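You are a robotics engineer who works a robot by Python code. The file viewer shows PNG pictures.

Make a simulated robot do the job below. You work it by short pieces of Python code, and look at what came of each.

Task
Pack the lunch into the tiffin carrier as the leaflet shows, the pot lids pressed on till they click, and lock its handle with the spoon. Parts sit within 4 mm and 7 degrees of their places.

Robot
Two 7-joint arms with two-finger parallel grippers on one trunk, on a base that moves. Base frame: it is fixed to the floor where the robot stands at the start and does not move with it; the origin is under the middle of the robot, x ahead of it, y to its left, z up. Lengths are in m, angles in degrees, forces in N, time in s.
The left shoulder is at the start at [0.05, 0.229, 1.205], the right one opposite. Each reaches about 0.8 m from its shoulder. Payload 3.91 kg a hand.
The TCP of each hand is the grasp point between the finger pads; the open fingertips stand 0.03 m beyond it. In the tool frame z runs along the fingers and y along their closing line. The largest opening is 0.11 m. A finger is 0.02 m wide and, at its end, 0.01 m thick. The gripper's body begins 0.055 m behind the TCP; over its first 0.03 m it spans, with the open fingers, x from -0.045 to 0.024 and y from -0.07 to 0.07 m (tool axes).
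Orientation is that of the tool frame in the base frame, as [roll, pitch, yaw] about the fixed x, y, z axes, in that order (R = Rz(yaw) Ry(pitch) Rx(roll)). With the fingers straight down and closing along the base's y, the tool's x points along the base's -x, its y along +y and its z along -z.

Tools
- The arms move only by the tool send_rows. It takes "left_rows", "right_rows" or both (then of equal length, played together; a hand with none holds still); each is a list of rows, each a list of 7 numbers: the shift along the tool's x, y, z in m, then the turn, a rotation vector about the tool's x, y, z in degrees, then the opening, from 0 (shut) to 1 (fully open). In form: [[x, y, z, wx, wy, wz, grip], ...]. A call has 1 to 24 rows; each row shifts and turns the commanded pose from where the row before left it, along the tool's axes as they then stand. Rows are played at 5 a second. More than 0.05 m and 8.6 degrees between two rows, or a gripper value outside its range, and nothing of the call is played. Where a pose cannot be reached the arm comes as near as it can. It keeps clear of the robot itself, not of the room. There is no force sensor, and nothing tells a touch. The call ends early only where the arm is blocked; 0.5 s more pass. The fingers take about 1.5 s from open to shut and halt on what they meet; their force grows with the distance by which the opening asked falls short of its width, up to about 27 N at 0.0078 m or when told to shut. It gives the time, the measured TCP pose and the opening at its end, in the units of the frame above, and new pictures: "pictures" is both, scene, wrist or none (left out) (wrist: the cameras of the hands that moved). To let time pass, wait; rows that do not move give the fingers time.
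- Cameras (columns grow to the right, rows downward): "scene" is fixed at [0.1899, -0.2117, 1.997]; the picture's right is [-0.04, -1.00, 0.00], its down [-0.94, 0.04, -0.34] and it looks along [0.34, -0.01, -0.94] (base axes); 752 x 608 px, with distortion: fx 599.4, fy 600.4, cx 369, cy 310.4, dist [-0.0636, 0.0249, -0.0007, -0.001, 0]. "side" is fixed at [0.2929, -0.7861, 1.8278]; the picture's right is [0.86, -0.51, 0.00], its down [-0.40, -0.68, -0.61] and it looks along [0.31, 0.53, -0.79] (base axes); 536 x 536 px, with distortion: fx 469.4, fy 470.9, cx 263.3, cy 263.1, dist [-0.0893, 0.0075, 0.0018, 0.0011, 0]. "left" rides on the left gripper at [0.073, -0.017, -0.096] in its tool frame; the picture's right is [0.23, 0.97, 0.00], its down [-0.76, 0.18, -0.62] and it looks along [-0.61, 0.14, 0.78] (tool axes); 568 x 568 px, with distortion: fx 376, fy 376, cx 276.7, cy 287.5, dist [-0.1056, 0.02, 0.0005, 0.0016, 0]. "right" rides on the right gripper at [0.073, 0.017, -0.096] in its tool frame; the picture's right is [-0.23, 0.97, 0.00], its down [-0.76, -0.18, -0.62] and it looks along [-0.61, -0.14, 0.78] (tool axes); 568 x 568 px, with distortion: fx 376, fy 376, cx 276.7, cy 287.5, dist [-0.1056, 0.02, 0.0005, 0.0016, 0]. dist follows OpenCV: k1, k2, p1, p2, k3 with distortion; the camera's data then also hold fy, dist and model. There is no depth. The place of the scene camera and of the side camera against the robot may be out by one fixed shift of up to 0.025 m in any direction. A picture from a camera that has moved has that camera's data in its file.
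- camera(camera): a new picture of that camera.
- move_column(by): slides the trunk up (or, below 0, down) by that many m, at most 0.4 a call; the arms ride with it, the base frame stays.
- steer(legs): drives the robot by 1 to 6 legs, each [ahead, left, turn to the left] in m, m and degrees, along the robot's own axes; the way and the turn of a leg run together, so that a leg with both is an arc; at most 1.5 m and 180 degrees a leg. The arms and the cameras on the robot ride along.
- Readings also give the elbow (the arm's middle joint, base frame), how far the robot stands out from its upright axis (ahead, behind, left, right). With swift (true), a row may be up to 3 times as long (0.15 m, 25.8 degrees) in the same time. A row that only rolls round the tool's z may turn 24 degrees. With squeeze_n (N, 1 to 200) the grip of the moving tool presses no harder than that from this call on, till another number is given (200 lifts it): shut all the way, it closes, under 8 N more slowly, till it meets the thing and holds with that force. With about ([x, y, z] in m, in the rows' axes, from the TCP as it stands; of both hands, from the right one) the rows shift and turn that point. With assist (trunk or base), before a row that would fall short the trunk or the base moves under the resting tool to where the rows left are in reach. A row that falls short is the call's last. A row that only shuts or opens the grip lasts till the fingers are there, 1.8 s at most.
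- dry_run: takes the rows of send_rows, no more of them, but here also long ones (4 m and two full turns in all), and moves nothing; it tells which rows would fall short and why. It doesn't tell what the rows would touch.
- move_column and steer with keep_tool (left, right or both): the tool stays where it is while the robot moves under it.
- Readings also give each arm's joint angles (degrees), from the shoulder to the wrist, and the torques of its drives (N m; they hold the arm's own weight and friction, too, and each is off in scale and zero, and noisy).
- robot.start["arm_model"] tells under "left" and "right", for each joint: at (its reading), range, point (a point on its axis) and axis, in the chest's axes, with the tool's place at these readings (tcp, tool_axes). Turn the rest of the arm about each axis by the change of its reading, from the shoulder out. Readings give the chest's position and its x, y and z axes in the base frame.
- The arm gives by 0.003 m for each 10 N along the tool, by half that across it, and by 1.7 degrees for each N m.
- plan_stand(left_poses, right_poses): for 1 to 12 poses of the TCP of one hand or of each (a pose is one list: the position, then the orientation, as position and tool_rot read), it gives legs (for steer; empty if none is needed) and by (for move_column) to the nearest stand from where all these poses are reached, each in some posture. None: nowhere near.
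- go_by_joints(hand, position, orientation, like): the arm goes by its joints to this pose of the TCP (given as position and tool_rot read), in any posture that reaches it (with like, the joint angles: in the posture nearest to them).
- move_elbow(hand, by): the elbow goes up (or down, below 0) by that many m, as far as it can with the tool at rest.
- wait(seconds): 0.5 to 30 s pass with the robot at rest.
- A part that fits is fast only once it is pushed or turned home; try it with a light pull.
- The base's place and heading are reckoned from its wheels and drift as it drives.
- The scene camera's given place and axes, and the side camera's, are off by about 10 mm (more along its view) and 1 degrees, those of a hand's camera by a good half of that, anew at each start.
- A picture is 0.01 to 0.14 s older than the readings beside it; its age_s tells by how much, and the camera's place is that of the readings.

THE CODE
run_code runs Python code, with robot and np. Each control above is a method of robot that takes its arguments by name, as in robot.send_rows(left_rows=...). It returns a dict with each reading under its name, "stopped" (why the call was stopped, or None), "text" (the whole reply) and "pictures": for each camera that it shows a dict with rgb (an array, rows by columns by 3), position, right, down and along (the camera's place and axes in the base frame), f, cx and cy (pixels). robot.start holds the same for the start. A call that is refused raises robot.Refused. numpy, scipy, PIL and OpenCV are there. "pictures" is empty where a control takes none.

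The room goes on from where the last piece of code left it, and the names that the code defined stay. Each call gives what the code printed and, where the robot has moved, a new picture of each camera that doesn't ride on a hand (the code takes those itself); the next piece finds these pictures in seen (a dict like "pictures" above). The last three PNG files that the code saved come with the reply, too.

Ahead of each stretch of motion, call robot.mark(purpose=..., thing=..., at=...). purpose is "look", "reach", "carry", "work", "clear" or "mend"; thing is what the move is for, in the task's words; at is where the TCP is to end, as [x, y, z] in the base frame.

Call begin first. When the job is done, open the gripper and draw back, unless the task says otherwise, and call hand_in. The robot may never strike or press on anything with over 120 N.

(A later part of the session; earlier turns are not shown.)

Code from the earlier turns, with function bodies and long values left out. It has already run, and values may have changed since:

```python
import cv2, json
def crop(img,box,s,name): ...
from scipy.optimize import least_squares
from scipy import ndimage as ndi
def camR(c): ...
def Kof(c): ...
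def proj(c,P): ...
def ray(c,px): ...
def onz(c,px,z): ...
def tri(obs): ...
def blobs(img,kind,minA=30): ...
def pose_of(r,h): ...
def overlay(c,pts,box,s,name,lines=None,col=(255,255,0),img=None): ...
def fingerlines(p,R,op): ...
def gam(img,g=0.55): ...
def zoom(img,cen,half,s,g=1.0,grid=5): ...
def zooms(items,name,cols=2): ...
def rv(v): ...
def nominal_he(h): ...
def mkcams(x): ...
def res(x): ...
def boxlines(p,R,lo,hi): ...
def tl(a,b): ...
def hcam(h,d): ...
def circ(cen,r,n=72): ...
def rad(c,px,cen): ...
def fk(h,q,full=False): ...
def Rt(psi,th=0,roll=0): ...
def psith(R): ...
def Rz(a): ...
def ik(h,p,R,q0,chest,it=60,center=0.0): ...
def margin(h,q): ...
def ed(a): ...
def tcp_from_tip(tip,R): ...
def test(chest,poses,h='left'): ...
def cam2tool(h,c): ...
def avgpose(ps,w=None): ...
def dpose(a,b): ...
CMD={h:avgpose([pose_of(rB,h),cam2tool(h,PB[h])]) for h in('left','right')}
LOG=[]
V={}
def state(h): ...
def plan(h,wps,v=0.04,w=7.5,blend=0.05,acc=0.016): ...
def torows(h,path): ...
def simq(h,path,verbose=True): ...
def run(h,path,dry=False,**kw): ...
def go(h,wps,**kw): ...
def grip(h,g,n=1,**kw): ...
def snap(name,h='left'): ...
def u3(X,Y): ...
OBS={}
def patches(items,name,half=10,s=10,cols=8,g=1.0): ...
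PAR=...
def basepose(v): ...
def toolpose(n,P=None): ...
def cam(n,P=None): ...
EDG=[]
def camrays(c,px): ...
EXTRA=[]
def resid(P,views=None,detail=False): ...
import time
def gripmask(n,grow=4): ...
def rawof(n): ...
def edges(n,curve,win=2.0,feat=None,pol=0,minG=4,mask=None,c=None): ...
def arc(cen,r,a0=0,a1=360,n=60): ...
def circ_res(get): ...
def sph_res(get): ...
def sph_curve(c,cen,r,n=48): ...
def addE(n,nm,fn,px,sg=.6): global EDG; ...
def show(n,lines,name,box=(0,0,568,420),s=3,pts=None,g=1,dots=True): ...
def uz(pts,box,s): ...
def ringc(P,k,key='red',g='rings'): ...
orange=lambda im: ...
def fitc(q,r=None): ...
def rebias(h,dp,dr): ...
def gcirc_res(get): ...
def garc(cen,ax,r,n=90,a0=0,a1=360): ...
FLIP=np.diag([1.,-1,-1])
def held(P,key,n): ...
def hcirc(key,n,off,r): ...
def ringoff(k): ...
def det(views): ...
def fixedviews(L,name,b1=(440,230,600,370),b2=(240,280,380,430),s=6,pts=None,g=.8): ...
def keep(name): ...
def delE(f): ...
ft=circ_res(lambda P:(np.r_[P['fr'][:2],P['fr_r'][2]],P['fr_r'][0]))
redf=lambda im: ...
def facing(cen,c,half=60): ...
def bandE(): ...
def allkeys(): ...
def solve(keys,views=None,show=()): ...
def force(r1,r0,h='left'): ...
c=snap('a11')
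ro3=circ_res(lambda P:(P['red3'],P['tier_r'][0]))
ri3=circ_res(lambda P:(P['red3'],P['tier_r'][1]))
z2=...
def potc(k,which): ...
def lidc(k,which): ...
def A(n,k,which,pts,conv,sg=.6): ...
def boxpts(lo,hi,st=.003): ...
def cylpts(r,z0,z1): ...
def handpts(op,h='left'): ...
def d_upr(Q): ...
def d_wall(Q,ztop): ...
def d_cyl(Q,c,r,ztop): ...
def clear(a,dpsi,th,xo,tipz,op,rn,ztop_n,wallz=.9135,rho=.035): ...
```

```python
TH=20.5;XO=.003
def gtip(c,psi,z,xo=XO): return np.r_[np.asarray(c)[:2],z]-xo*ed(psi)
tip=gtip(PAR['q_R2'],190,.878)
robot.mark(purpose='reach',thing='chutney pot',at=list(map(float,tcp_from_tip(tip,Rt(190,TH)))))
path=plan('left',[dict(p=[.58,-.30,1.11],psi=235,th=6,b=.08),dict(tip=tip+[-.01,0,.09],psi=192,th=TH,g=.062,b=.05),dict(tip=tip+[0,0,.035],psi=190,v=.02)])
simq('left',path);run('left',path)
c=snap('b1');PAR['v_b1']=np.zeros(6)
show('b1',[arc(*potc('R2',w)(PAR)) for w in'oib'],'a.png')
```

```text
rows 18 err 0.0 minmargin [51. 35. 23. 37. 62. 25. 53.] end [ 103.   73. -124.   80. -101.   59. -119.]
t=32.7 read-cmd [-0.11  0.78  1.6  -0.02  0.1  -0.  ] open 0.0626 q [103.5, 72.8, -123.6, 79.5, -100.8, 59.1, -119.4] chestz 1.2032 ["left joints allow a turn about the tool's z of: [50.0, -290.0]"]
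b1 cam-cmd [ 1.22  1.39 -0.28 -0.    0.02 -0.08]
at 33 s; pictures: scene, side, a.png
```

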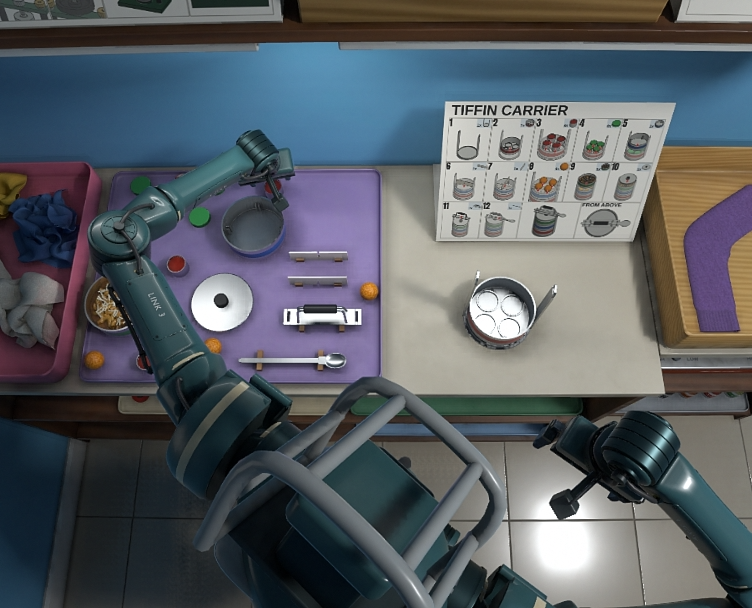

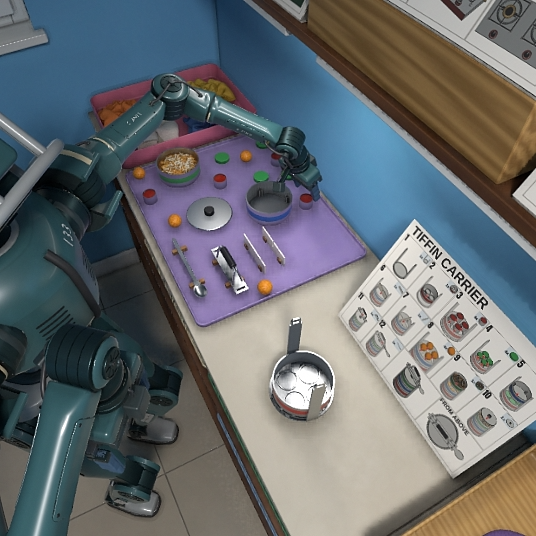

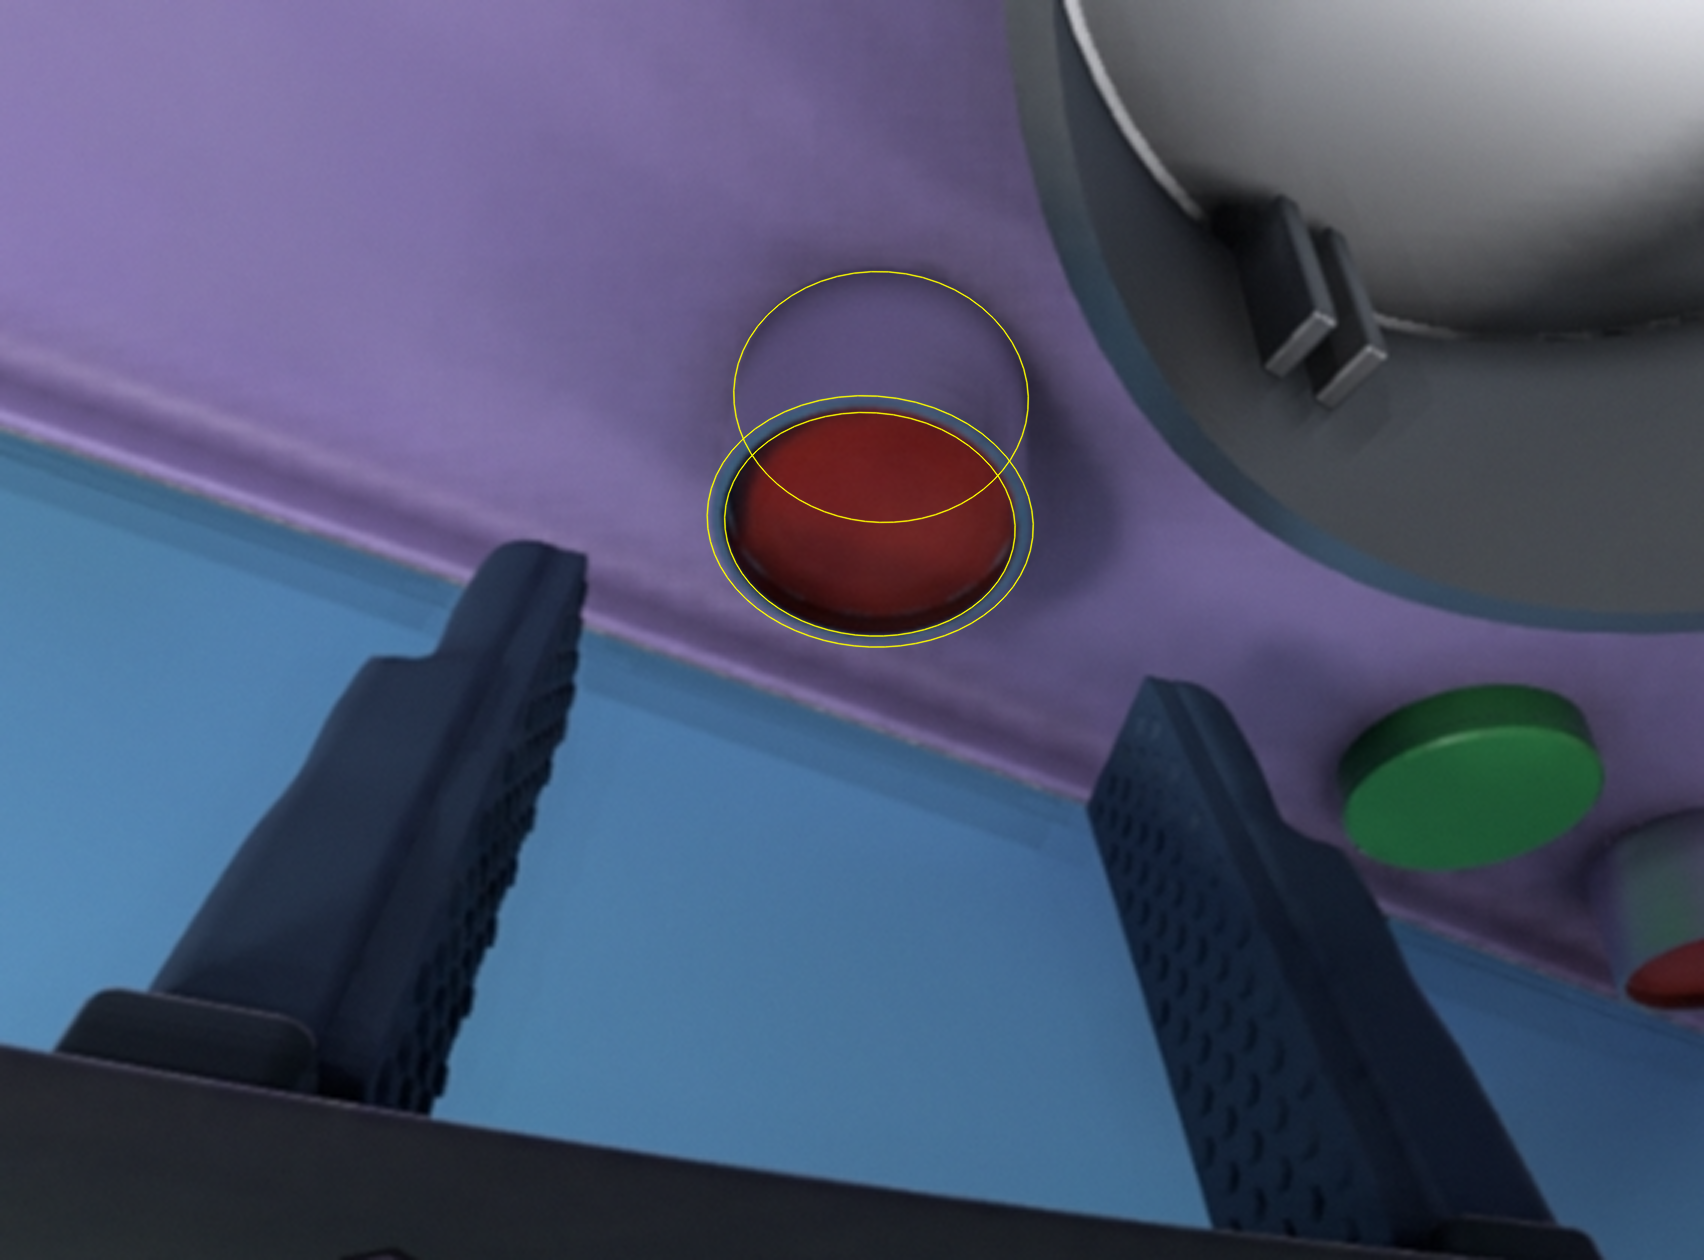

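```python
def autopot(n,k,win=2):
    for w in'oi': addE(n,k+w,circ_res(potc(k,w)),edges(n,arc(*potc(k,w)(PAR),n=40),win))
autopot('b1','R2')
green=lambda im:im[...,1]-im[...,0]
def autolid(n,k,win=2.5):
    c=cam(n);cen,r_=lidc(k,'t')(PAR);a=facing(cen,c,0)[0]
    addE(n,k+'t',circ_res(lidc(k,'t')),edges(n,arc(cen,r_,a+95,a+265,24),win,green))
    addE(n,k+'b',circ_res(lidc(k,'b')),edges(n,arc(*lidc(k,'b')(PAR),a-75,a+75,20),win,green))
autolid('b1','G2')
solve(['q_R2','q_G2','v_b1','pot','lid','tray'],show=('q_','v_','pot','lid','tray'));det(['b1'])
tip=gtip(PAR['q_R2'],190,.878)-PAR['v_b1'][:3]*[1,1,0]
go('left',[dict(tip=tip,g=.054,v=.012)])
grip('left',0)
c=snap('b2');PAR['v_b2']=np.zeros(6)
show('b2',[arc(*potc('R2',w)(PAR)) for w in'oib'],'a.png',(150,100,430,330),5,g=.7)
```

```text
cost 192.9 n 2044
q_R2 [871.7 -23.5] +- [0.3 0.3]
q_G2 [893.  106.6] +- [0.4 0.5]
v_b1 [ 0.2  0.1  0.2 -0.   0.1  0. ] +- [0.3 0.3 0.3 1.  1.  1. ]
pot [19.7 18.1 26.1] +- [0.1 0.1 0.4]
lid [22.4  9.6] +- [0.2 0.4]
tray [865.] +- [0.3]
b1 R2o 23 mean -0.09 rms 0.2
b1 R2i 40 mean 0.09 rms 0.19
b1 G2t 21 mean 0.02 rms 0.2
b1 G2b 18 mean 0.02 rms 0.19
t=34.0 read-cmd [ 0.25 -0.9   0.9  -0.02  0.1  -0.  ] open 0.0537 q [98.2, 70.7, -124.2, 77.1, -100.8, 53.7, -117.7] chestz 1.2032 ["left joints allow a turn about the tool's z of: [50.0, -290.0]"]
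t=34.8 read-cmd [ 0.25 -0.9   1.   -0.02  0.1  -0.  ] open 0.0376 q [98.2, 70.7, -124.2, 77.2, -100.8, 53.6, -117.7] chestz 1.2032 ["left joints allow a turn about the tool's z of: [50.0, -290.0]"]
b2 cam-cmd [ 1.39 -0.8   0.68  0.05  0.11  0.06]
at 35 s; pictures: scene, side, a.png
```

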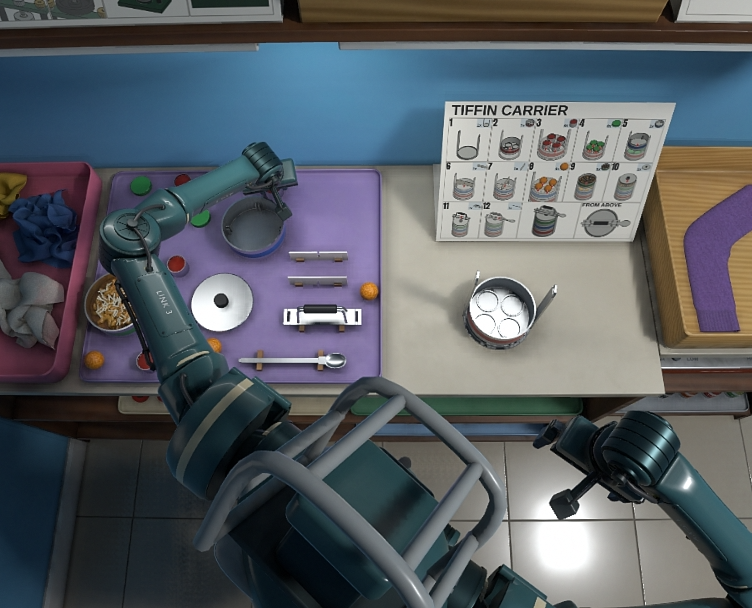

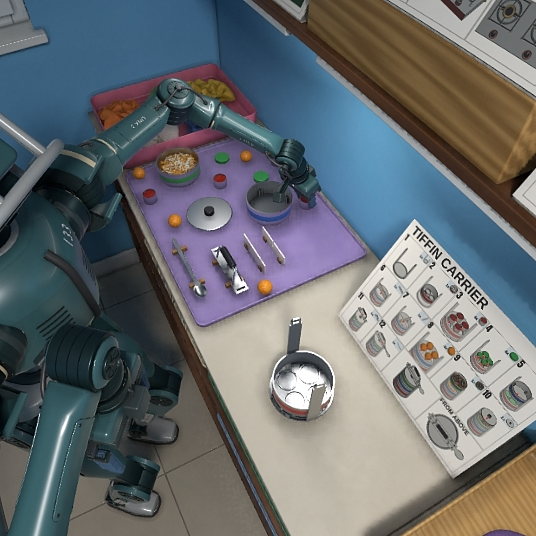

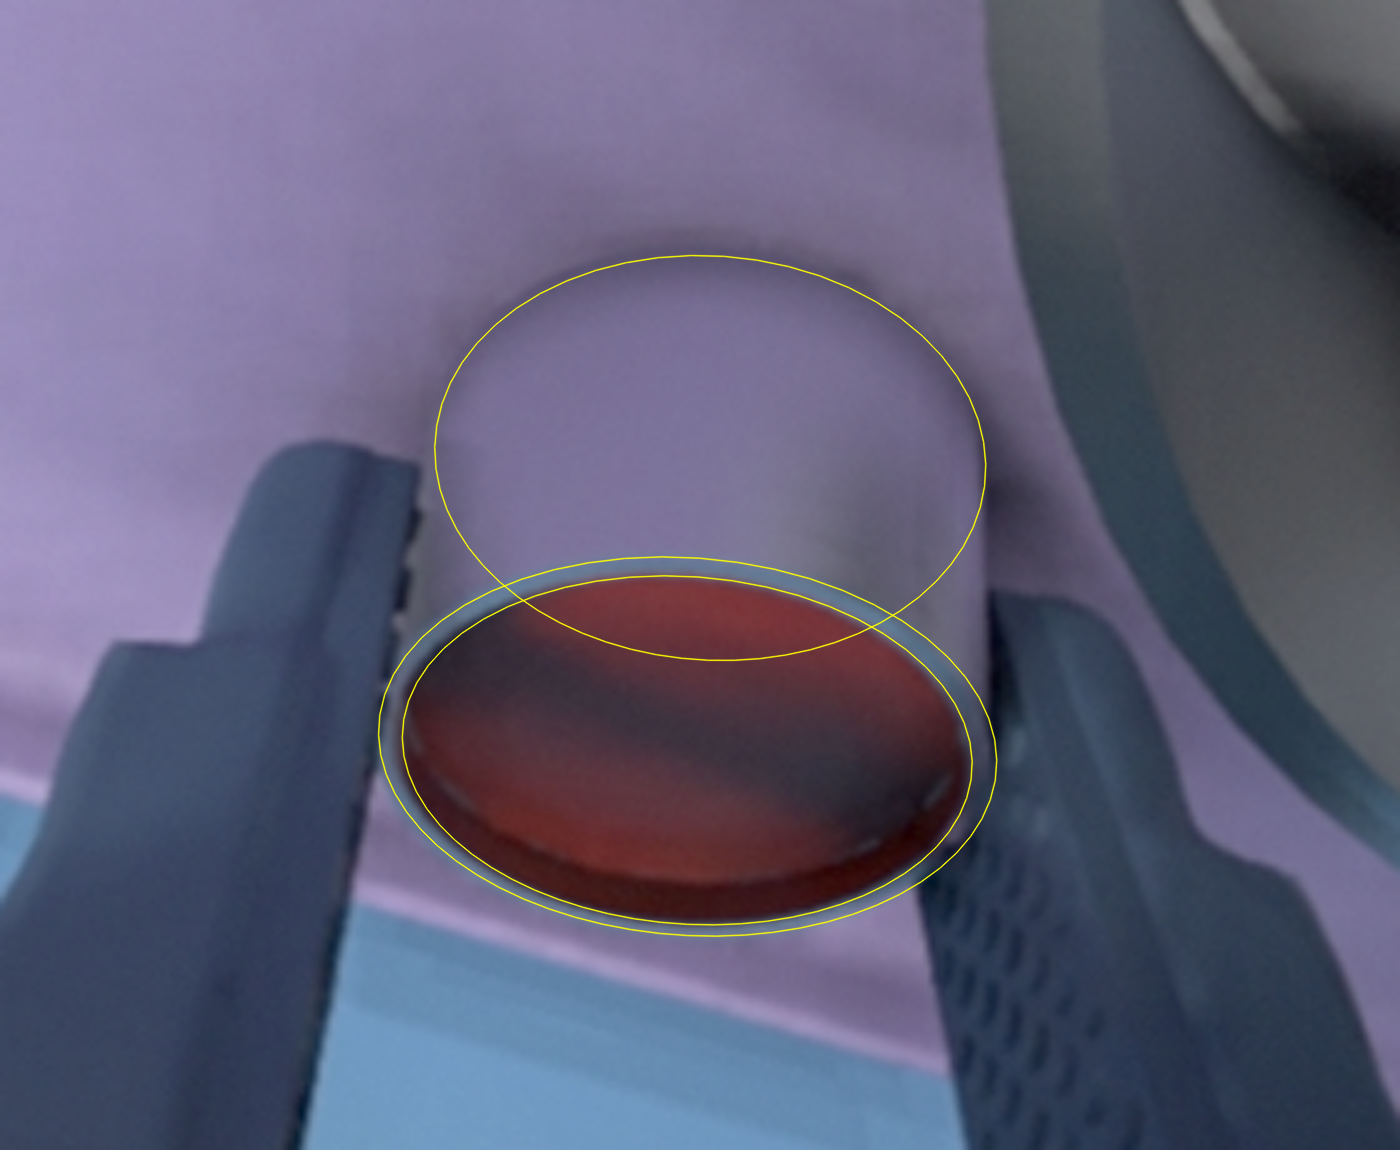

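```python
HELD0={'h_a7':FLIP}
def held(P,key,n):
    p,R=toolpose(n,P);x=P[key];return p+R@x[:3],R@rv(x[3:6])@HELD0[key]
def newheld(key,n,o,Ro,sig):
    p,R=toolpose(n);HELD0[key]=R.T@Ro;PAR[key]=np.r_[R.T@(o-p),0,0,0];x0=PAR[key].copy();HPRI[key]=(x0,np.array(sig))
HPRI={}
EXTRA.append(lambda P:np.concatenate([(P[k]-x0)/sg for k,(x0,sg) in HPRI.items()]+[[0]]))
def fitheldpot(key,n,win=3):
    for it in range(2):
        for w,i in(('o',0),('i',1)):
            g=hcirc(key,n,[0,0,0],lambda P,i=i:P['pot'][i]);addE(n,'h'+w,gcirc_res(g),edges(n,garc(*g(PAR),60),win if it==0 else 1.5))
        solve([key],[n])
    print(key,(PAR[key][:3]*1000).round(2),np.degrees(PAR[key][3:]).round(2))
newheld('h_p1','b2',potc('R2','o')(PAR)[0],Rz(190),[.002,.002,.002,.01,.01,.001]);print(PAR['h_p1'][:3]*1000)
fitheldpot('h_p1','b2');det(['b2'])
def tcp_for(key,o,psi,th=TH,off=(0,0,0),ro=0):
    R=Rt(psi,th,ro);x=PAR[key];return np.asarray(o)-R@(x[:3]+rv(x[3:6])@HELD0[key]@np.asarray(off,float))
def ringw(k): return ringc(PAR,k,'red3','rings3')[0]
print([ringw(k).round(4) for k in(45,135,-135,-45)])
FLOOR=PAR['red3'][2]-(PAR['red'][2]-PAR['redfloor'][0]);print('floor',FLOOR)
psi=77.3+45-1;cz=np.r_[ringw(-135)[:2],FLOOR]
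pf=tcp_for('h_p1',cz,psi,off=(0,0,-PAR['pot'][2]))
robot.mark(purpose='carry',thing='chutney pot',at=list(map(float,pf)))
path=plan('left',[dict(d=[0,0,.07],v=.025),dict(p=[.70,-.27,1.11],psi=150,b=.08),dict(p=np.r_[pf[:2],1.11],psi=psi,b=.025),dict(p=pf+[0,0,.095],v=.02)],v=.036)
simq('left',path);run('left',path)
c=snap('b3');PAR['v_b3']=np.zeros(6)
def tierlines(): return [arc(PAR['red3'],r) for r in PAR['tier_r']]+[arc(*ringc(PAR,k,'red3','rings3')) for k in(45,-45,135,-135)]
show('b3',tierlines()+[garc(*hcirc('h_p1','b3',[0,0,z],PAR['pot'][0])(PAR)) for z in(0,-PAR['pot'][2])],'a.png',g=.8)
```

```text
[-1.36901473  0.6803806  17.03152748]
h_p1 [-1.04  0.35 16.97] [-0.38  1.52  0.  ]
b2 ho 31 mean -0.32 rms 0.43
b2 hi 26 mean 0.37 rms 0.6
[array([ 0.5489, -0.4512,  0.8714]), array([ 0.538 , -0.4994,  0.8714]), array([ 0.5862, -0.5102,  0.8714]), array([ 0.5971, -0.462 ,  0.8714])]
floor 0.8665946472157063
rows 24 err 0.0 minmargin [53. 38. 24. 39. 62. 39. 36.] end [ 100.   15. -109.   81.  -93.   61. -132.]
t=40.0 read-cmd [ 1.24 -0.76 -1.15 -0.18  0.11  0.13] open 0.0376 q [99.3, 15.0, -108.4, 80.7, -93.8, 61.3, -131.5] chestz 1.2068 ["left joints allow a turn about the tool's z of: [40.0, -300.0]"]
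b3 cam-cmd [ 1.34 -0.83 -2.07 -0.15  0.15  0.18]
at 40 s; pictures: scene, side, a.png
```

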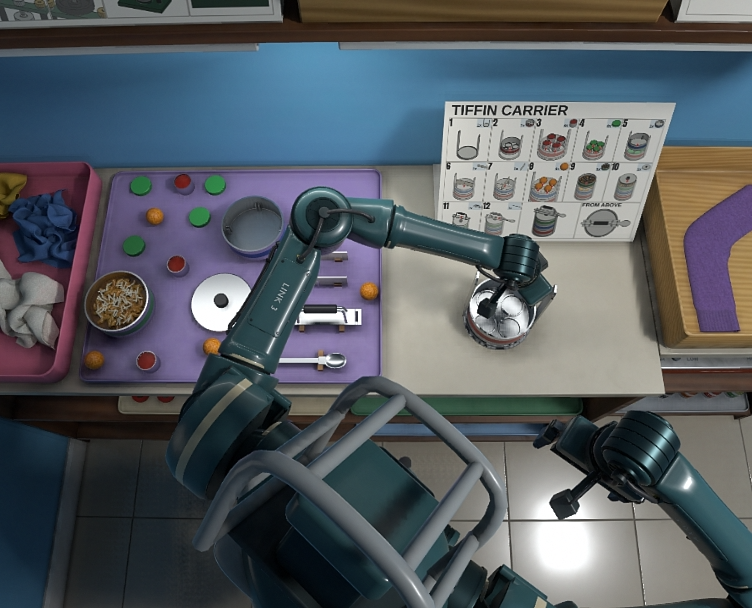

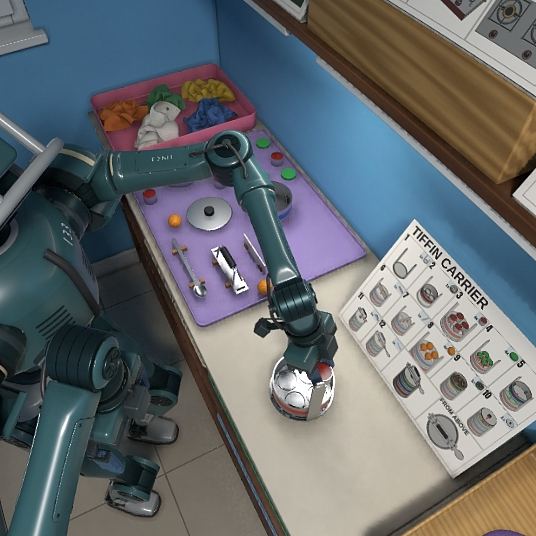

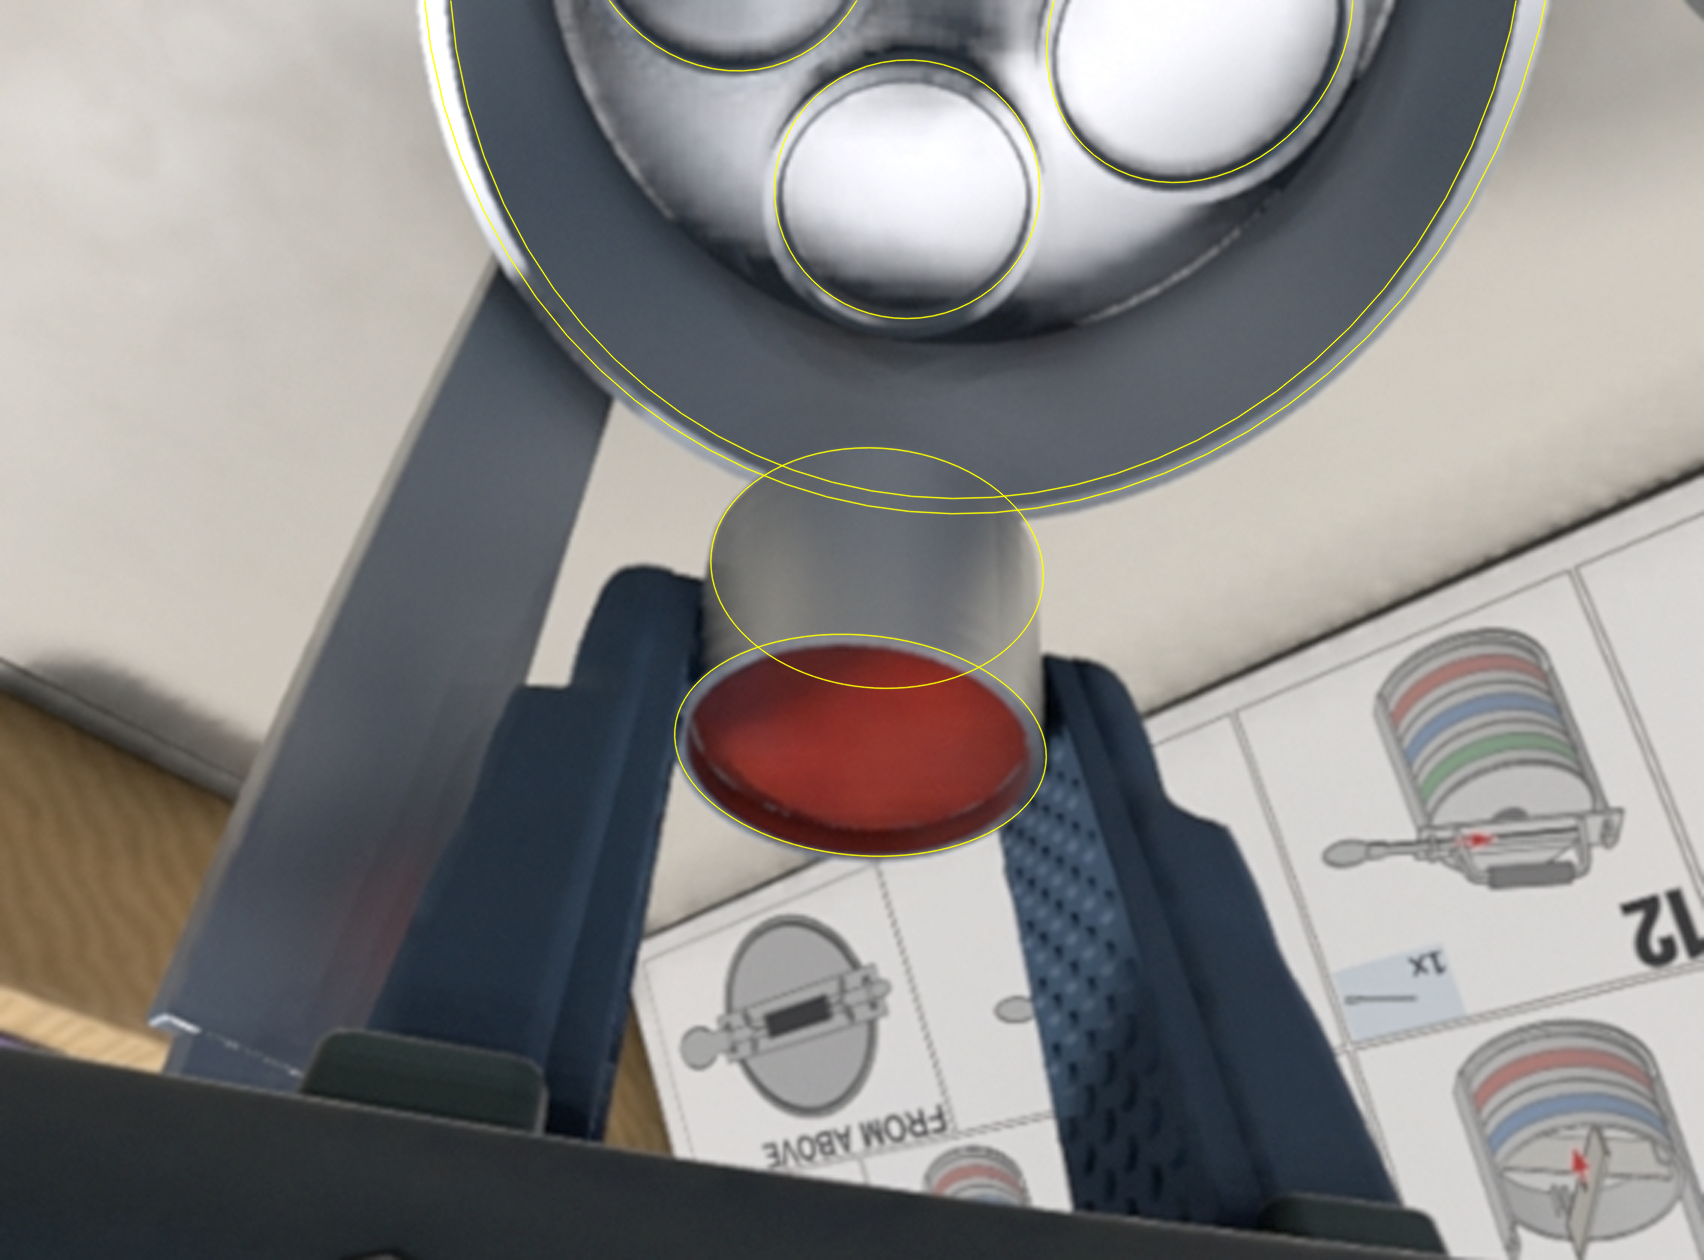

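```python
def ridge(n,curve,win=2.5,dark=True,minC=6,mask=None):
    c=cam(n);img=cv2.GaussianBlur(rawof(n).astype(np.float32).mean(2),(0,0),.6)
    u=proj(c,curve);t=np.gradient(u,axis=0);t/=np.linalg.norm(t,axis=1,keepdims=True)+1e-9;nn=np.c_[t[:,1],-t[:,0]]
    s=np.arange(-win-2,win+2.01,.25);out=[];gm=gripmask(n)
    if mask is not None: gm=gm|mask
    for ui,ni,ti in zip(u,nn,t):
        if not(6<ui[0]<561 and 6<ui[1]<561) or gm[int(ui[1]),int(ui[0])]: continue
        pr=sum(ndi.map_coordinates(img,(ui+o*ti+s[:,None]*ni)[:,::-1].T,order=1) for o in(-1,0,1))/3
        if not dark: pr=-pr
        g=np.minimum(pr[:-16],pr[16:])-pr[8:-8];k=int(np.argmax(g))
        if 0<k<len(g)-1 and g[k]>minC:
            w=np.clip(g-.7*g[k],0,None);w[np.abs(np.arange(len(g))-k)>4]=0;out.append(ui+ni*np.average(s[8:-8],weights=w))
    return np.array(out).reshape(-1,2)
PAR['ringin']=np.array([.0205,-.0012])
def ringi(k): return lambda P:(ringc(P,k,'red3','rings3')[0]+[0,0,P['ringin'][1]],P['ringin'][0])
def autotier(n,win=3,rings=(),mask=None):
    for nm,fn,i in(('red_o',ro3,0),('red_i',ri3,1)): addE(n,nm,fn,edges(n,arc(PAR['red3'],PAR['tier_r'][i],n=120),win,mask=mask))
    for k in rings: addE(n,f'ri{k}',circ_res(ringi(k)),ridge(n,arc(*ringi(k)(PAR),n=30),win,mask=mask),1.0)
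def heldmask(n,key,r,z0,z1,grow=5):
    o,Ro=held(PAR,key,n);q=np.vstack([garc(o+z*Ro[:,2],Ro[:,2],r,40) for z in(z0,z1)]);m=np.zeros((568,568),np.uint8)
    cv2.fillConvexPoly(m,cv2.convexHull(np.round(proj(cam(n),q)).astype(np.int32)),1);return ndi.binary_dilation(m>0,iterations=grow)
HPRI['h_p1']=(HPRI['h_p1'][0]*[1,0,1,1,1,1],np.array([.002,.0003,.001,.004,.004,.001]))
fitheldpot('h_p1','b3',2)
addE('b3','red_o',ro3,[u3(*p) for p in[(418,20),(440,150),(490,260),(620,408),(740,475),(1050,518),(1230,455),(1400,320),(1500,170),(1548,20)]],1)
solve(['v_b3'],['b3'])
m=heldmask('b3','h_p1',.02,0,-.026)
autotier('b3',1.5,(45,135,-135,-45),m);autotier('a11',1.5,(45,135,-135,-45))
EXTRA.append(lambda P:np.r_[(P['rings3']-P['rings'])[[0,3]]/.0001,(P['rings3'][2]-P['red3'][2]-P['rings'][2]+P['red'][2])/.0001,(P['red3']-P['fr'])[:2]/.0007])
addE('a9','fr_t',ft,edges('a9',arc(np.r_[PAR['fr'][:2],PAR['fr_r'][2]],.07,185,235,16),2));addE('a10','fr_t',ft,edges('a10',arc(np.r_[PAR['fr'][:2],PAR['fr_r'][2]],.07,180,225,16),2))
t0=time.time();solve(allkeys(),show=('he_l','fing','v_b','v_a11','red','ring','fr','P_u','h_','pot','tier','tray','lid'));print(time.time()-t0)
det(['b3','a11','b2','a9','a10']);print(np.degrees(PAR['rings3'][1]))
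show('b3',tierlines()[:2]+[arc(*ringi(k)(PAR)) for k in(45,135,-135,-45)]+[garc(*hcirc('h_p1','b3',[0,0,z],PAR['pot'][0])(PAR)) for z in(0,-PAR['pot'][2])],'a.png',(130,0,530,300),4,g=.8)
```

```text
h_p1 [-1.58  0.23 17.48] [-0.02  0.27  0.  ]
cost 217.4 n 2793
he_left [-11.   -0.6  11.9   7.4   2.9   0.5] +- [0.2 0.2 0.5 0.9 1.  0.7]
fing [-0.5  0.6 -0. ] +- [0.1 0.1 0.5]
P_uL [ 582.6 -414.3 1045. ] +- [0.5 0.6 1.1]
P_uR [ 551.1 -547.  1044.9] +- [0.8 0.8 1.2]
red [ 829.2 -157.1  916.4] +- [0.4 0.3 0.7]
tier_r [64.4 61.3] +- [0.1 0.1]
rings [ 34.9 -14.6 874.2  21.8] +- [0.1 4.9 0.8 0.1]
redfloor [869.6] +- [1.1]
fr [ 567.3 -481.2  865.5] +- [0.3 0.3 1.1]
fr_r [ 69.8  61.3 861.8 859.   69.4  62.9] +- [0.2 0.3 1.1 1.7 0.4 0.5]
red2 [ 842.1 -115.7  916.4] +- [0.4 0.4 0.7]
rings2 [ 34.9 -52.5 874.2  21.8] +- [0.2 5.  0.8 0.1]
h_a7 [ -0.3 -62.2   2.6  -1.3  -2.5   0. ] +- [0.3 0.2 0.8 5.4 5.  6.2]
v_a11 [ 0.6 -0.2  1.6 -0.1 -0.7 -0.4] +- [0.4 0.4 0.6 0.9 1.1 0.9]
red3 [ 567.4 -481.1  915.1] +- [0.3 0.3 0.8]
rings3 [  34.9 1343.4  872.9   21.8] +- [0.1 3.5 0.9 0.1]
pot [19.5 18.2 26.2] +- [0.1 0.1 0.5]
lid [22.3  9.7] +- [0.2 0.4]
tray [865.3] +- [0.8]
v_b1 [ 0.2 -0.1  0.2 -0.   0.   0. ] +- [0.4 0.4 0.4 1.  1.  1. ]
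v_b2 [-0.  0. -0.  0. -0.  0.] +- [0.5 0.5 0.5 1.  1.  1. ]
h_p1 [-1.2  0.3 17.  -1.9 13.5  0. ] +- [0.4 0.1 0.7 3.4 6.  1. ]
v_b3 [-0.3  0.1 -0.8 -0.   0.1  0. ] +- [0.4 0.4 0.6 1.  1.  1. ]
ringin [20.2 -0.6] +- [0.1 0.6]
104.8531506061554
a11 O3 30 mean 0.06 rms 0.2
b2 ho 31 mean -0.49 rms 0.74
b2 hi 26 mean 0.14 rms 0.39
b3 ho 34 mean 0.09 rms 0.46
b3 hi 24 mean 0.15 rms 0.4
b3 red_o 52 mean 0.05 rms 0.12
b3 red_i 49 mean 0.01 rms 0.11
b3 ri135 4 mean -0.17 rms 0.35
b3 ri-135 18 mean -0.0 rms 0.19
b3 ri-45 17 mean 0.09 rms 0.2
a11 red_o 95 mean -0.0 rms 0.16
a11 red_i 96 mean -0.26 rms 0.36
a11 ri45 30 mean -0.12 rms 0.32
a11 ri135 30 mean -0.02 rms 0.2
a11 ri-135 30 mean 0.07 rms 0.17
a11 ri-45 19 mean -0.0 rms 0.42
a9 fr_t 14 mean 0.01 rms 0.19
a10 fr_t 15 mean -0.0 rms 0.22
76.96998666380173
at 40 s; pictures: a.png
```

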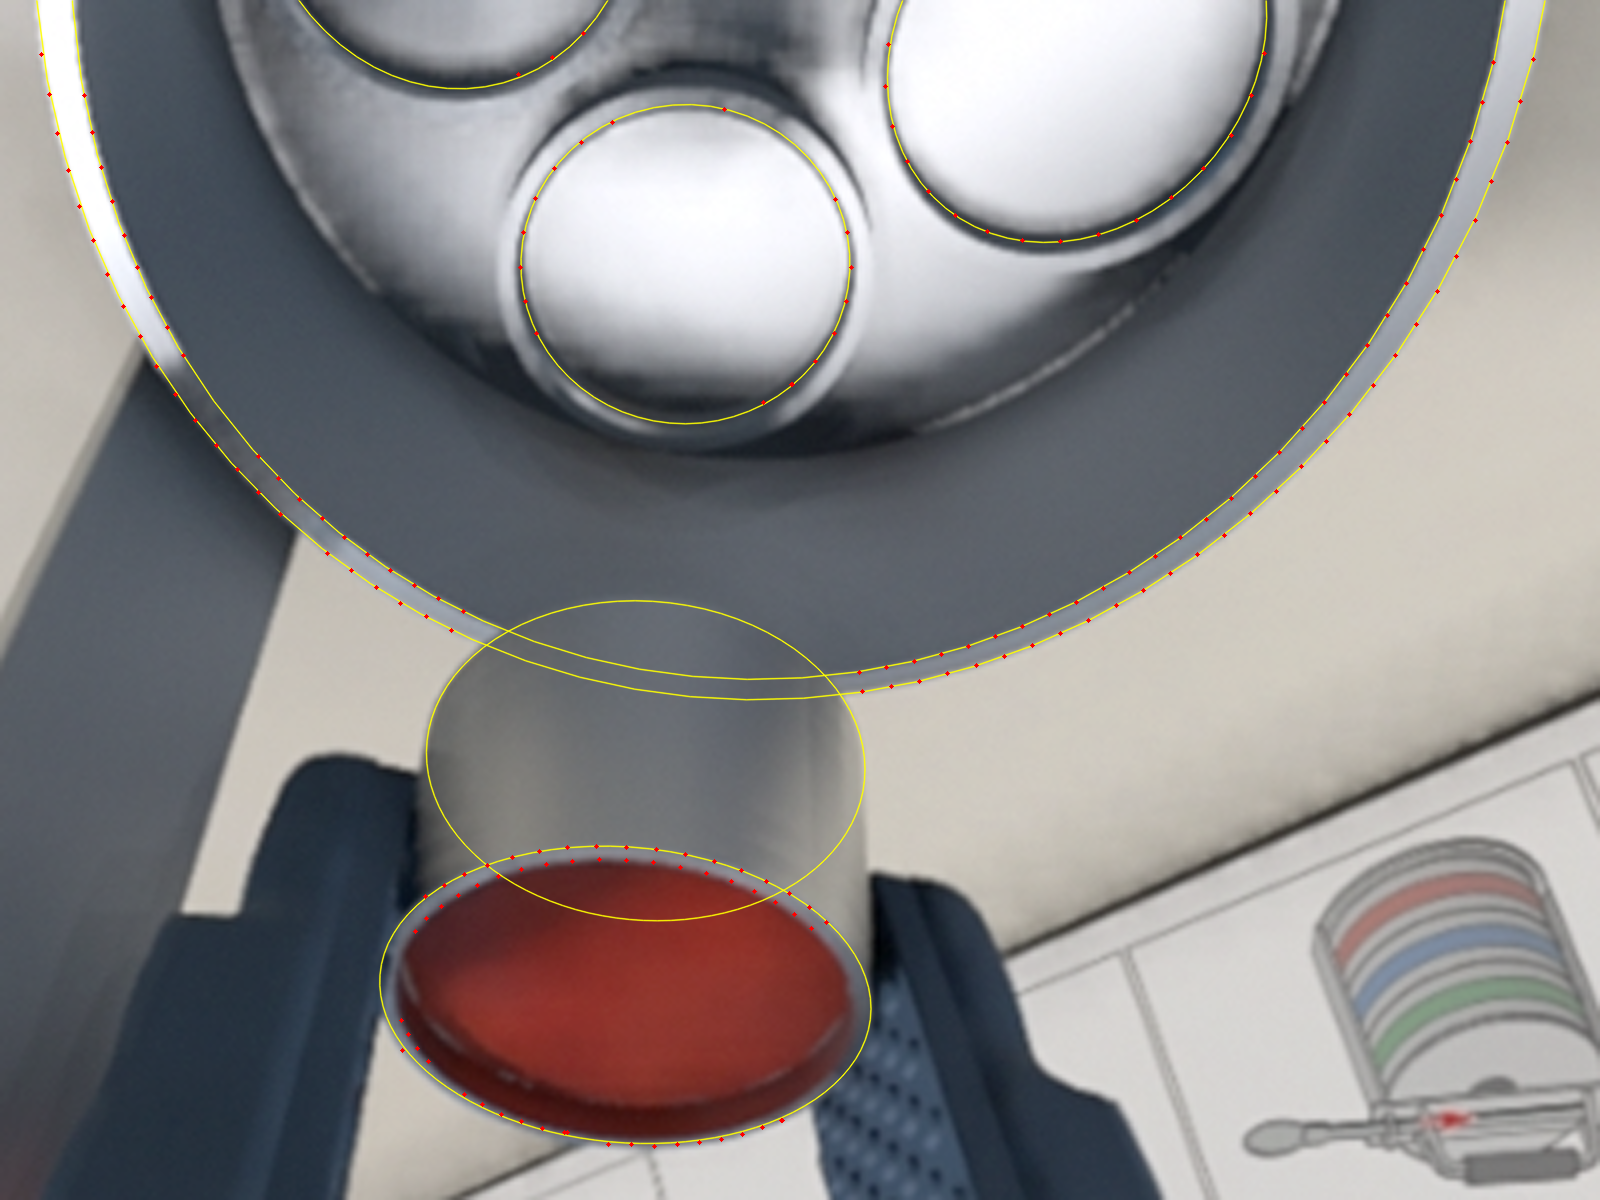

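```python
def lsolve(keys,views,pri=None,show=False):
    sl=np.cumsum([0]+[len(PAR[k]) for k in keys]);x0=np.concatenate([PAR[k] for k in keys]);E=[e for e in EDG if e[0] in views]
    def f(x):
        P=dict(PAR)
        for i,k in enumerate(keys): P[k]=x[sl[i]:sl[i+1]]
        C={n:cam(n,P) for n in views};r=[(x-x0)/.1]
        for n,nm,fn,d,sg in E: r.append(fn(P,C[n],d@C[n]['R'].T)/sg)
        for n in views:
            if n in OBS and OBS[n]: r.append(((proj(C[n],np.array([P['P_'+k] for k in OBS[n]]))-np.array(list(OBS[n].values())))/.5).ravel())
        for k in keys:
            if k.startswith('v_'): r.append(P[k]/[.0008,.0008,.0008,.0012,.0012,.0012])
            if k in HPRI: r.append((P[k]-HPRI[k][0])/HPRI[k][1])
        if pri: r.append(np.atleast_1d(pri(P)))
        return np.concatenate(r)
    s=least_squares(f,x0,loss='soft_l1',f_scale=1.5,x_scale=.005,max_nfev=40)
    sd=np.sqrt(np.diag(np.linalg.pinv(s.jac.T@s.jac)))
    for i,k in enumerate(keys):
        PAR[k]=s.x[sl[i]:sl[i+1]].copy()
        if show: print(k,(PAR[k]*1000).round(2),'+-',(sd[sl[i]:sl[i+1]]*1000).round(2))
def fitheldpot(key,n,win=3):
    for it in range(3):
        for w,i in(('o',0),('i',1)):
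            g=hcirc(key,n,[0,0,0],lambda P,i=i:P['pot'][i])
            addE(n,'h'+w,gcirc_res(g),edges(n,garc(*g(PAR),60),win if it==0 else 1.5,*((redf,) if w=='i' else ())))
        lsolve([key],[n])
    print(key,(PAR[key][:3]*1000).round(2),np.degrees(PAR[key][3:]).round(2))
def fitview(n,rings=(),mask=None,win=4):
    PAR.setdefault('v_'+n,np.zeros(6))
    addE(n,'red_o',ro3,edges(n,arc(PAR['red3'],PAR['tier_r'][0],n=120),win,mask=mask));lsolve(['v_'+n],[n])
    for w in(2,1.5):
        autotier(n,w,rings,mask);lsolve(['v_'+n],[n])
    print('view',n,(PAR['v_'+n][:3]*1000).round(2),np.degrees(PAR['v_'+n][3:]).round(2))
delE(lambda n,nm:n=='b2')
fitheldpot('h_p1','b3',2)
FLOOR=PAR['red3'][2]-(PAR['red'][2]-PAR['redfloor'][0]);print('floor',FLOOR,'ring top',PAR['rings3'][2])
def potbot(key,n):
    o,Ro=held(PAR,key,n);return o-PAR['pot'][2]*Ro[:,2]
d=np.r_[ringw(-135)[:2],PAR['rings3'][2]+.011]-potbot('h_p1','b3');print(d)
go('left',[dict(d=d*[1,1,.25],v=.012,b=.005),dict(d=d*[0,0,.75],v=.012)])
print('F',force(LOG[-1][2],LOG[-2][2]))
c=snap('b4');PAR['v_b4']=np.zeros(6)
fitheldpot('h_p1','b4',2);fitview('b4',(45,135,-135,-45),heldmask('b4','h_p1',.02,0,-.026));det(['b4'])
print('ring - pot',(ringw(-135)-potbot('h_p1','b4'))*1000)
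def showpot(n,key,name='a.png'): show(n,tierlines()[:2]+[arc(*ringi(k)(PAR)) for k in(45,135,-135,-45)]+[garc(*hcirc(key,n,[0,0,z],PAR['pot'][0])(PAR)) for z in(0,-PAR['pot'][2])],name,(90,30,490,380),4,g=.8)
showpot('b4','h_p1')
```

```text
h_p1 [-1.37  0.25 16.99] [-0.04  0.13  0.  ]
floor 0.8683022459173715 ring top 0.8728974935213978
[-0.00116582  0.00095647 -0.07586417]
t=41.9 read-cmd [ 0.91 -0.52  0.32 -0.18  0.11  0.13] open 0.0376 q [92.1, 13.4, -112.0, 78.3, -100.1, 55.1, -128.9] chestz 1.2068 ["left joints allow a turn about the tool's z of: [40.0, -310.0]"]
F [ 0.7 -0.4 -0.1]
b4 cam-cmd [ 2.68 -1.56  0.39 -0.02  0.17  0.25]
h_p1 [-1.14  0.16 16.39] [-0.05 -0.04  0.  ]
view b4 [-0.48  0.91  0.4 ] [-0.02 -0.    0.  ]
b4 ho 34 mean 0.24 rms 0.28
b4 hi 40 mean -0.22 rms 0.28
b4 red_o 51 mean -0.02 rms 0.14
b4 red_i 54 mean 0.01 rms 0.15
b4 ri135 10 mean -0.55 rms 0.73
b4 ri-45 11 mean -0.56 rms 0.75
ring - pot [  0.10669855  -0.97097227 -13.95319163]
at 42 s; pictures: scene, side, a.png
```

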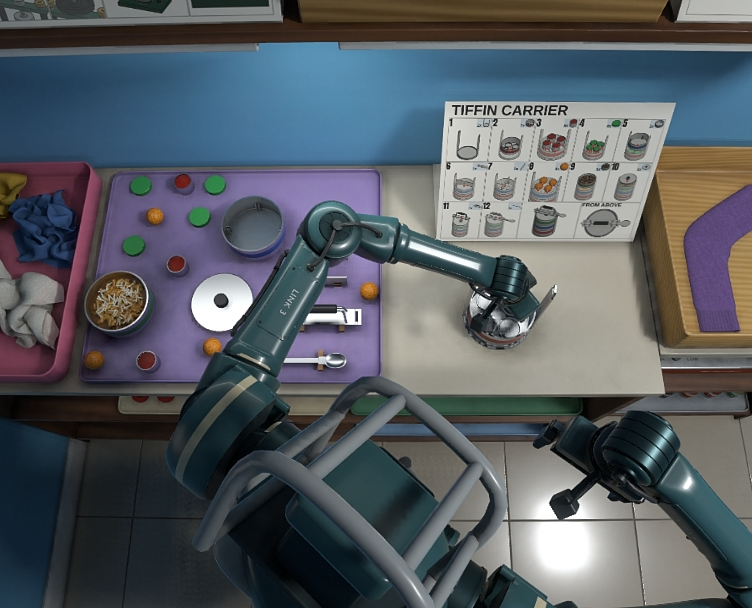

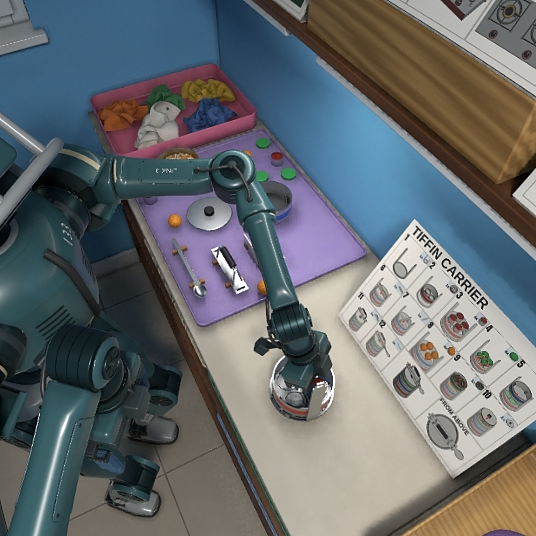

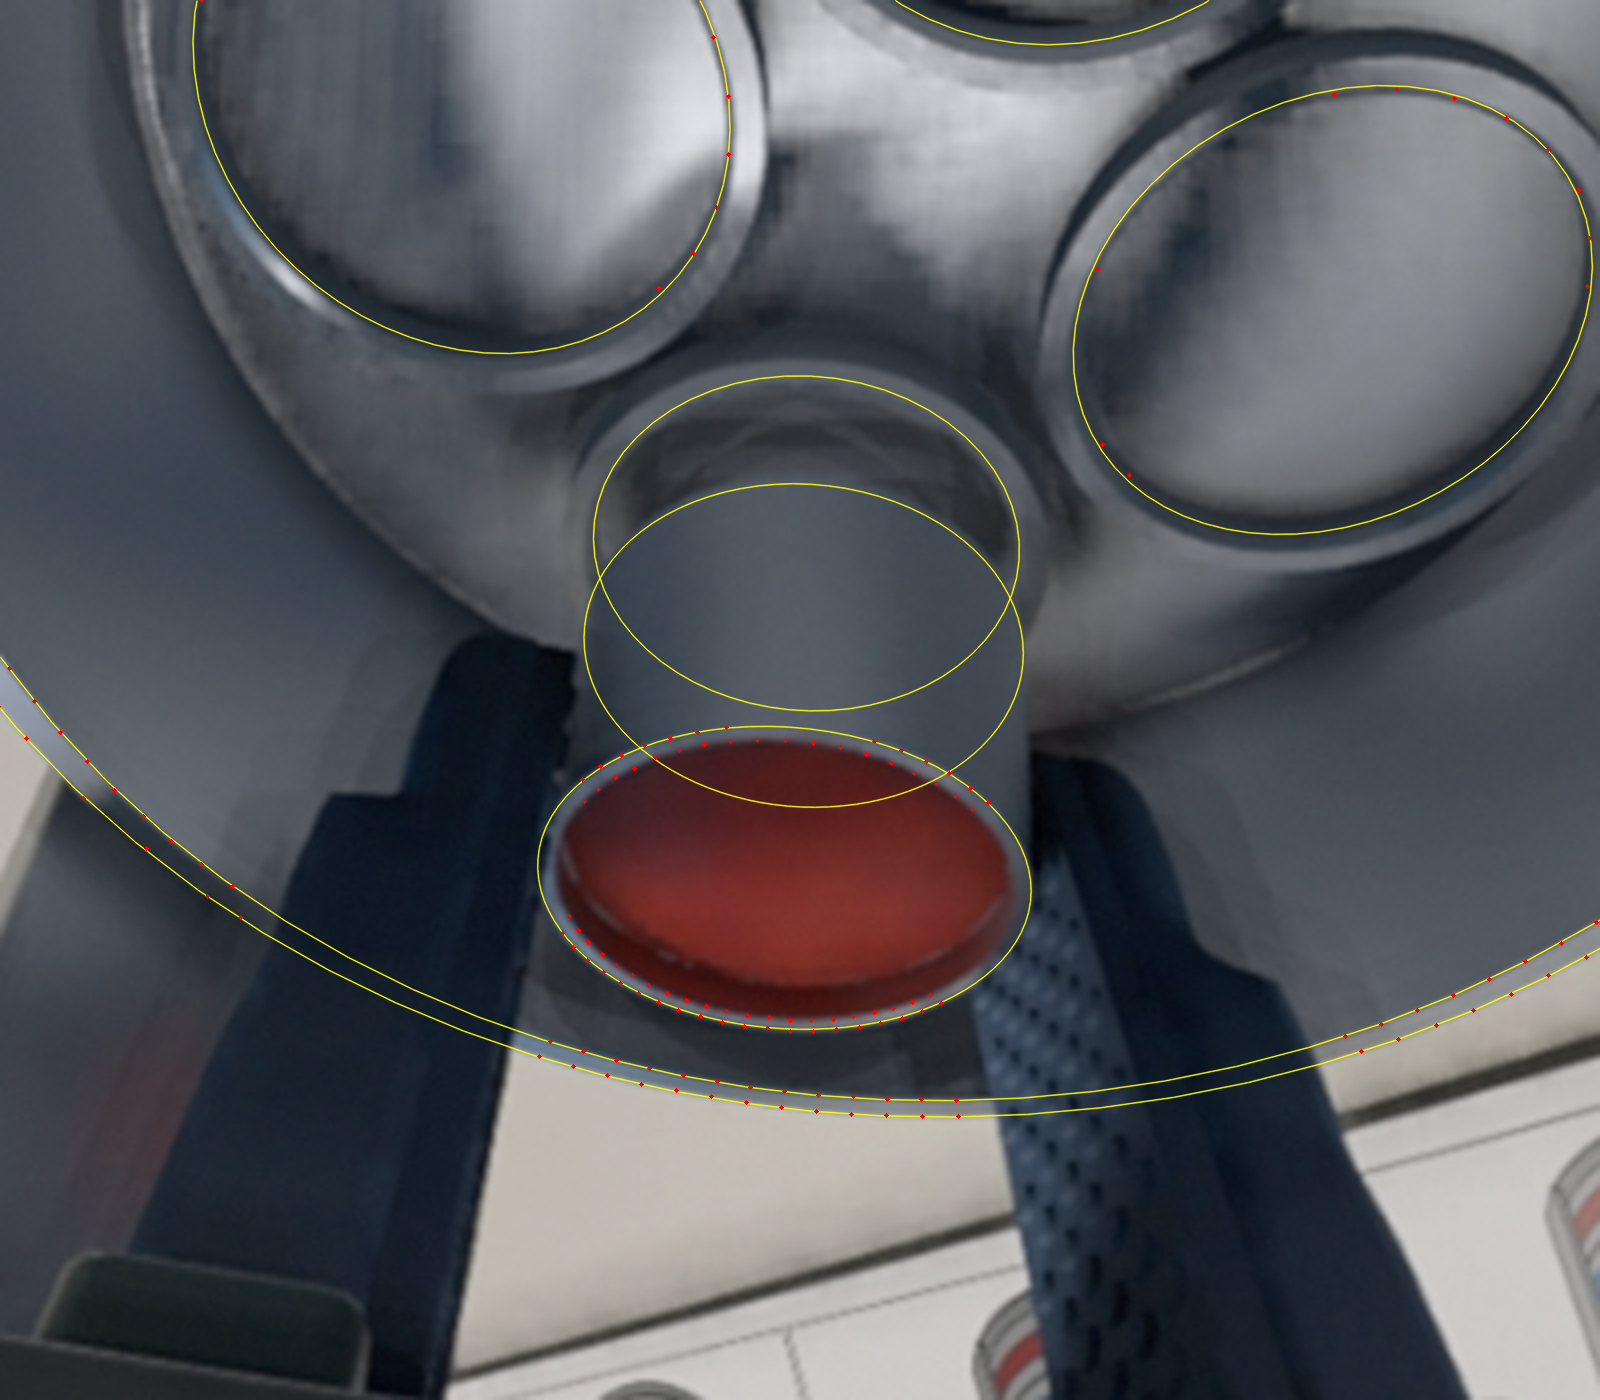

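```python
def settle(key,n,k,extra=.0008):
    d=np.r_[ringw(k)[:2],FLOOR-extra]-potbot(key,n)
    go('left',[dict(d=[d[0],d[1],d[2]*.4],v=.006,b=.002),dict(d=[0,0,d[2]*.6],v=.005)])
    print('F',force(LOG[-1][2],LOG[-2][2]))
settle('h_p1','b4',-135)
c=snap('b5');PAR['v_b5']=np.zeros(6)
fitheldpot('h_p1','b5',2);fitview('b5',(135,-45),heldmask('b5','h_p1',.02,0,-.026));det(['b5'])
print('ring(floor) - pot',(np.r_[ringw(-135)[:2],FLOOR]-potbot('h_p1','b5'))*1000)
showpot('b5','h_p1')
```

```text
t=43.0 read-cmd [ 1.3  -0.75  3.47 -0.22 -0.02  0.16] open 0.0376 q [90.4, 12.7, -112.8, 76.9, -101.4, 53.8, -128.6] chestz 1.2069 ["left joints allow a turn about the tool's z of: [40.0, -330.0]"]
F [-0.3  0.5  4.6]
b5 cam-cmd [ 1.75 -0.9   3.04 -0.08  0.07  0.3 ]
h_p1 [-1.14  0.18 16.35] [-0.02 -0.05  0.  ]
view b5 [ 0.73 -2.13  0.32] [ 0.   -0.02 -0.01]
b5 ho 33 mean 0.11 rms 0.17
b5 hi 40 mean -0.09 rms 0.15
b5 red_o 24 mean -0.14 rms 0.31
b5 red_i 22 mean 0.15 rms 0.33
b5 ri-45 2 mean 0.46 rms 0.53
ring(floor) - pot [-1.10422854  2.88746036 -1.08687965]
at 43 s; pictures: scene, side, a.png
```

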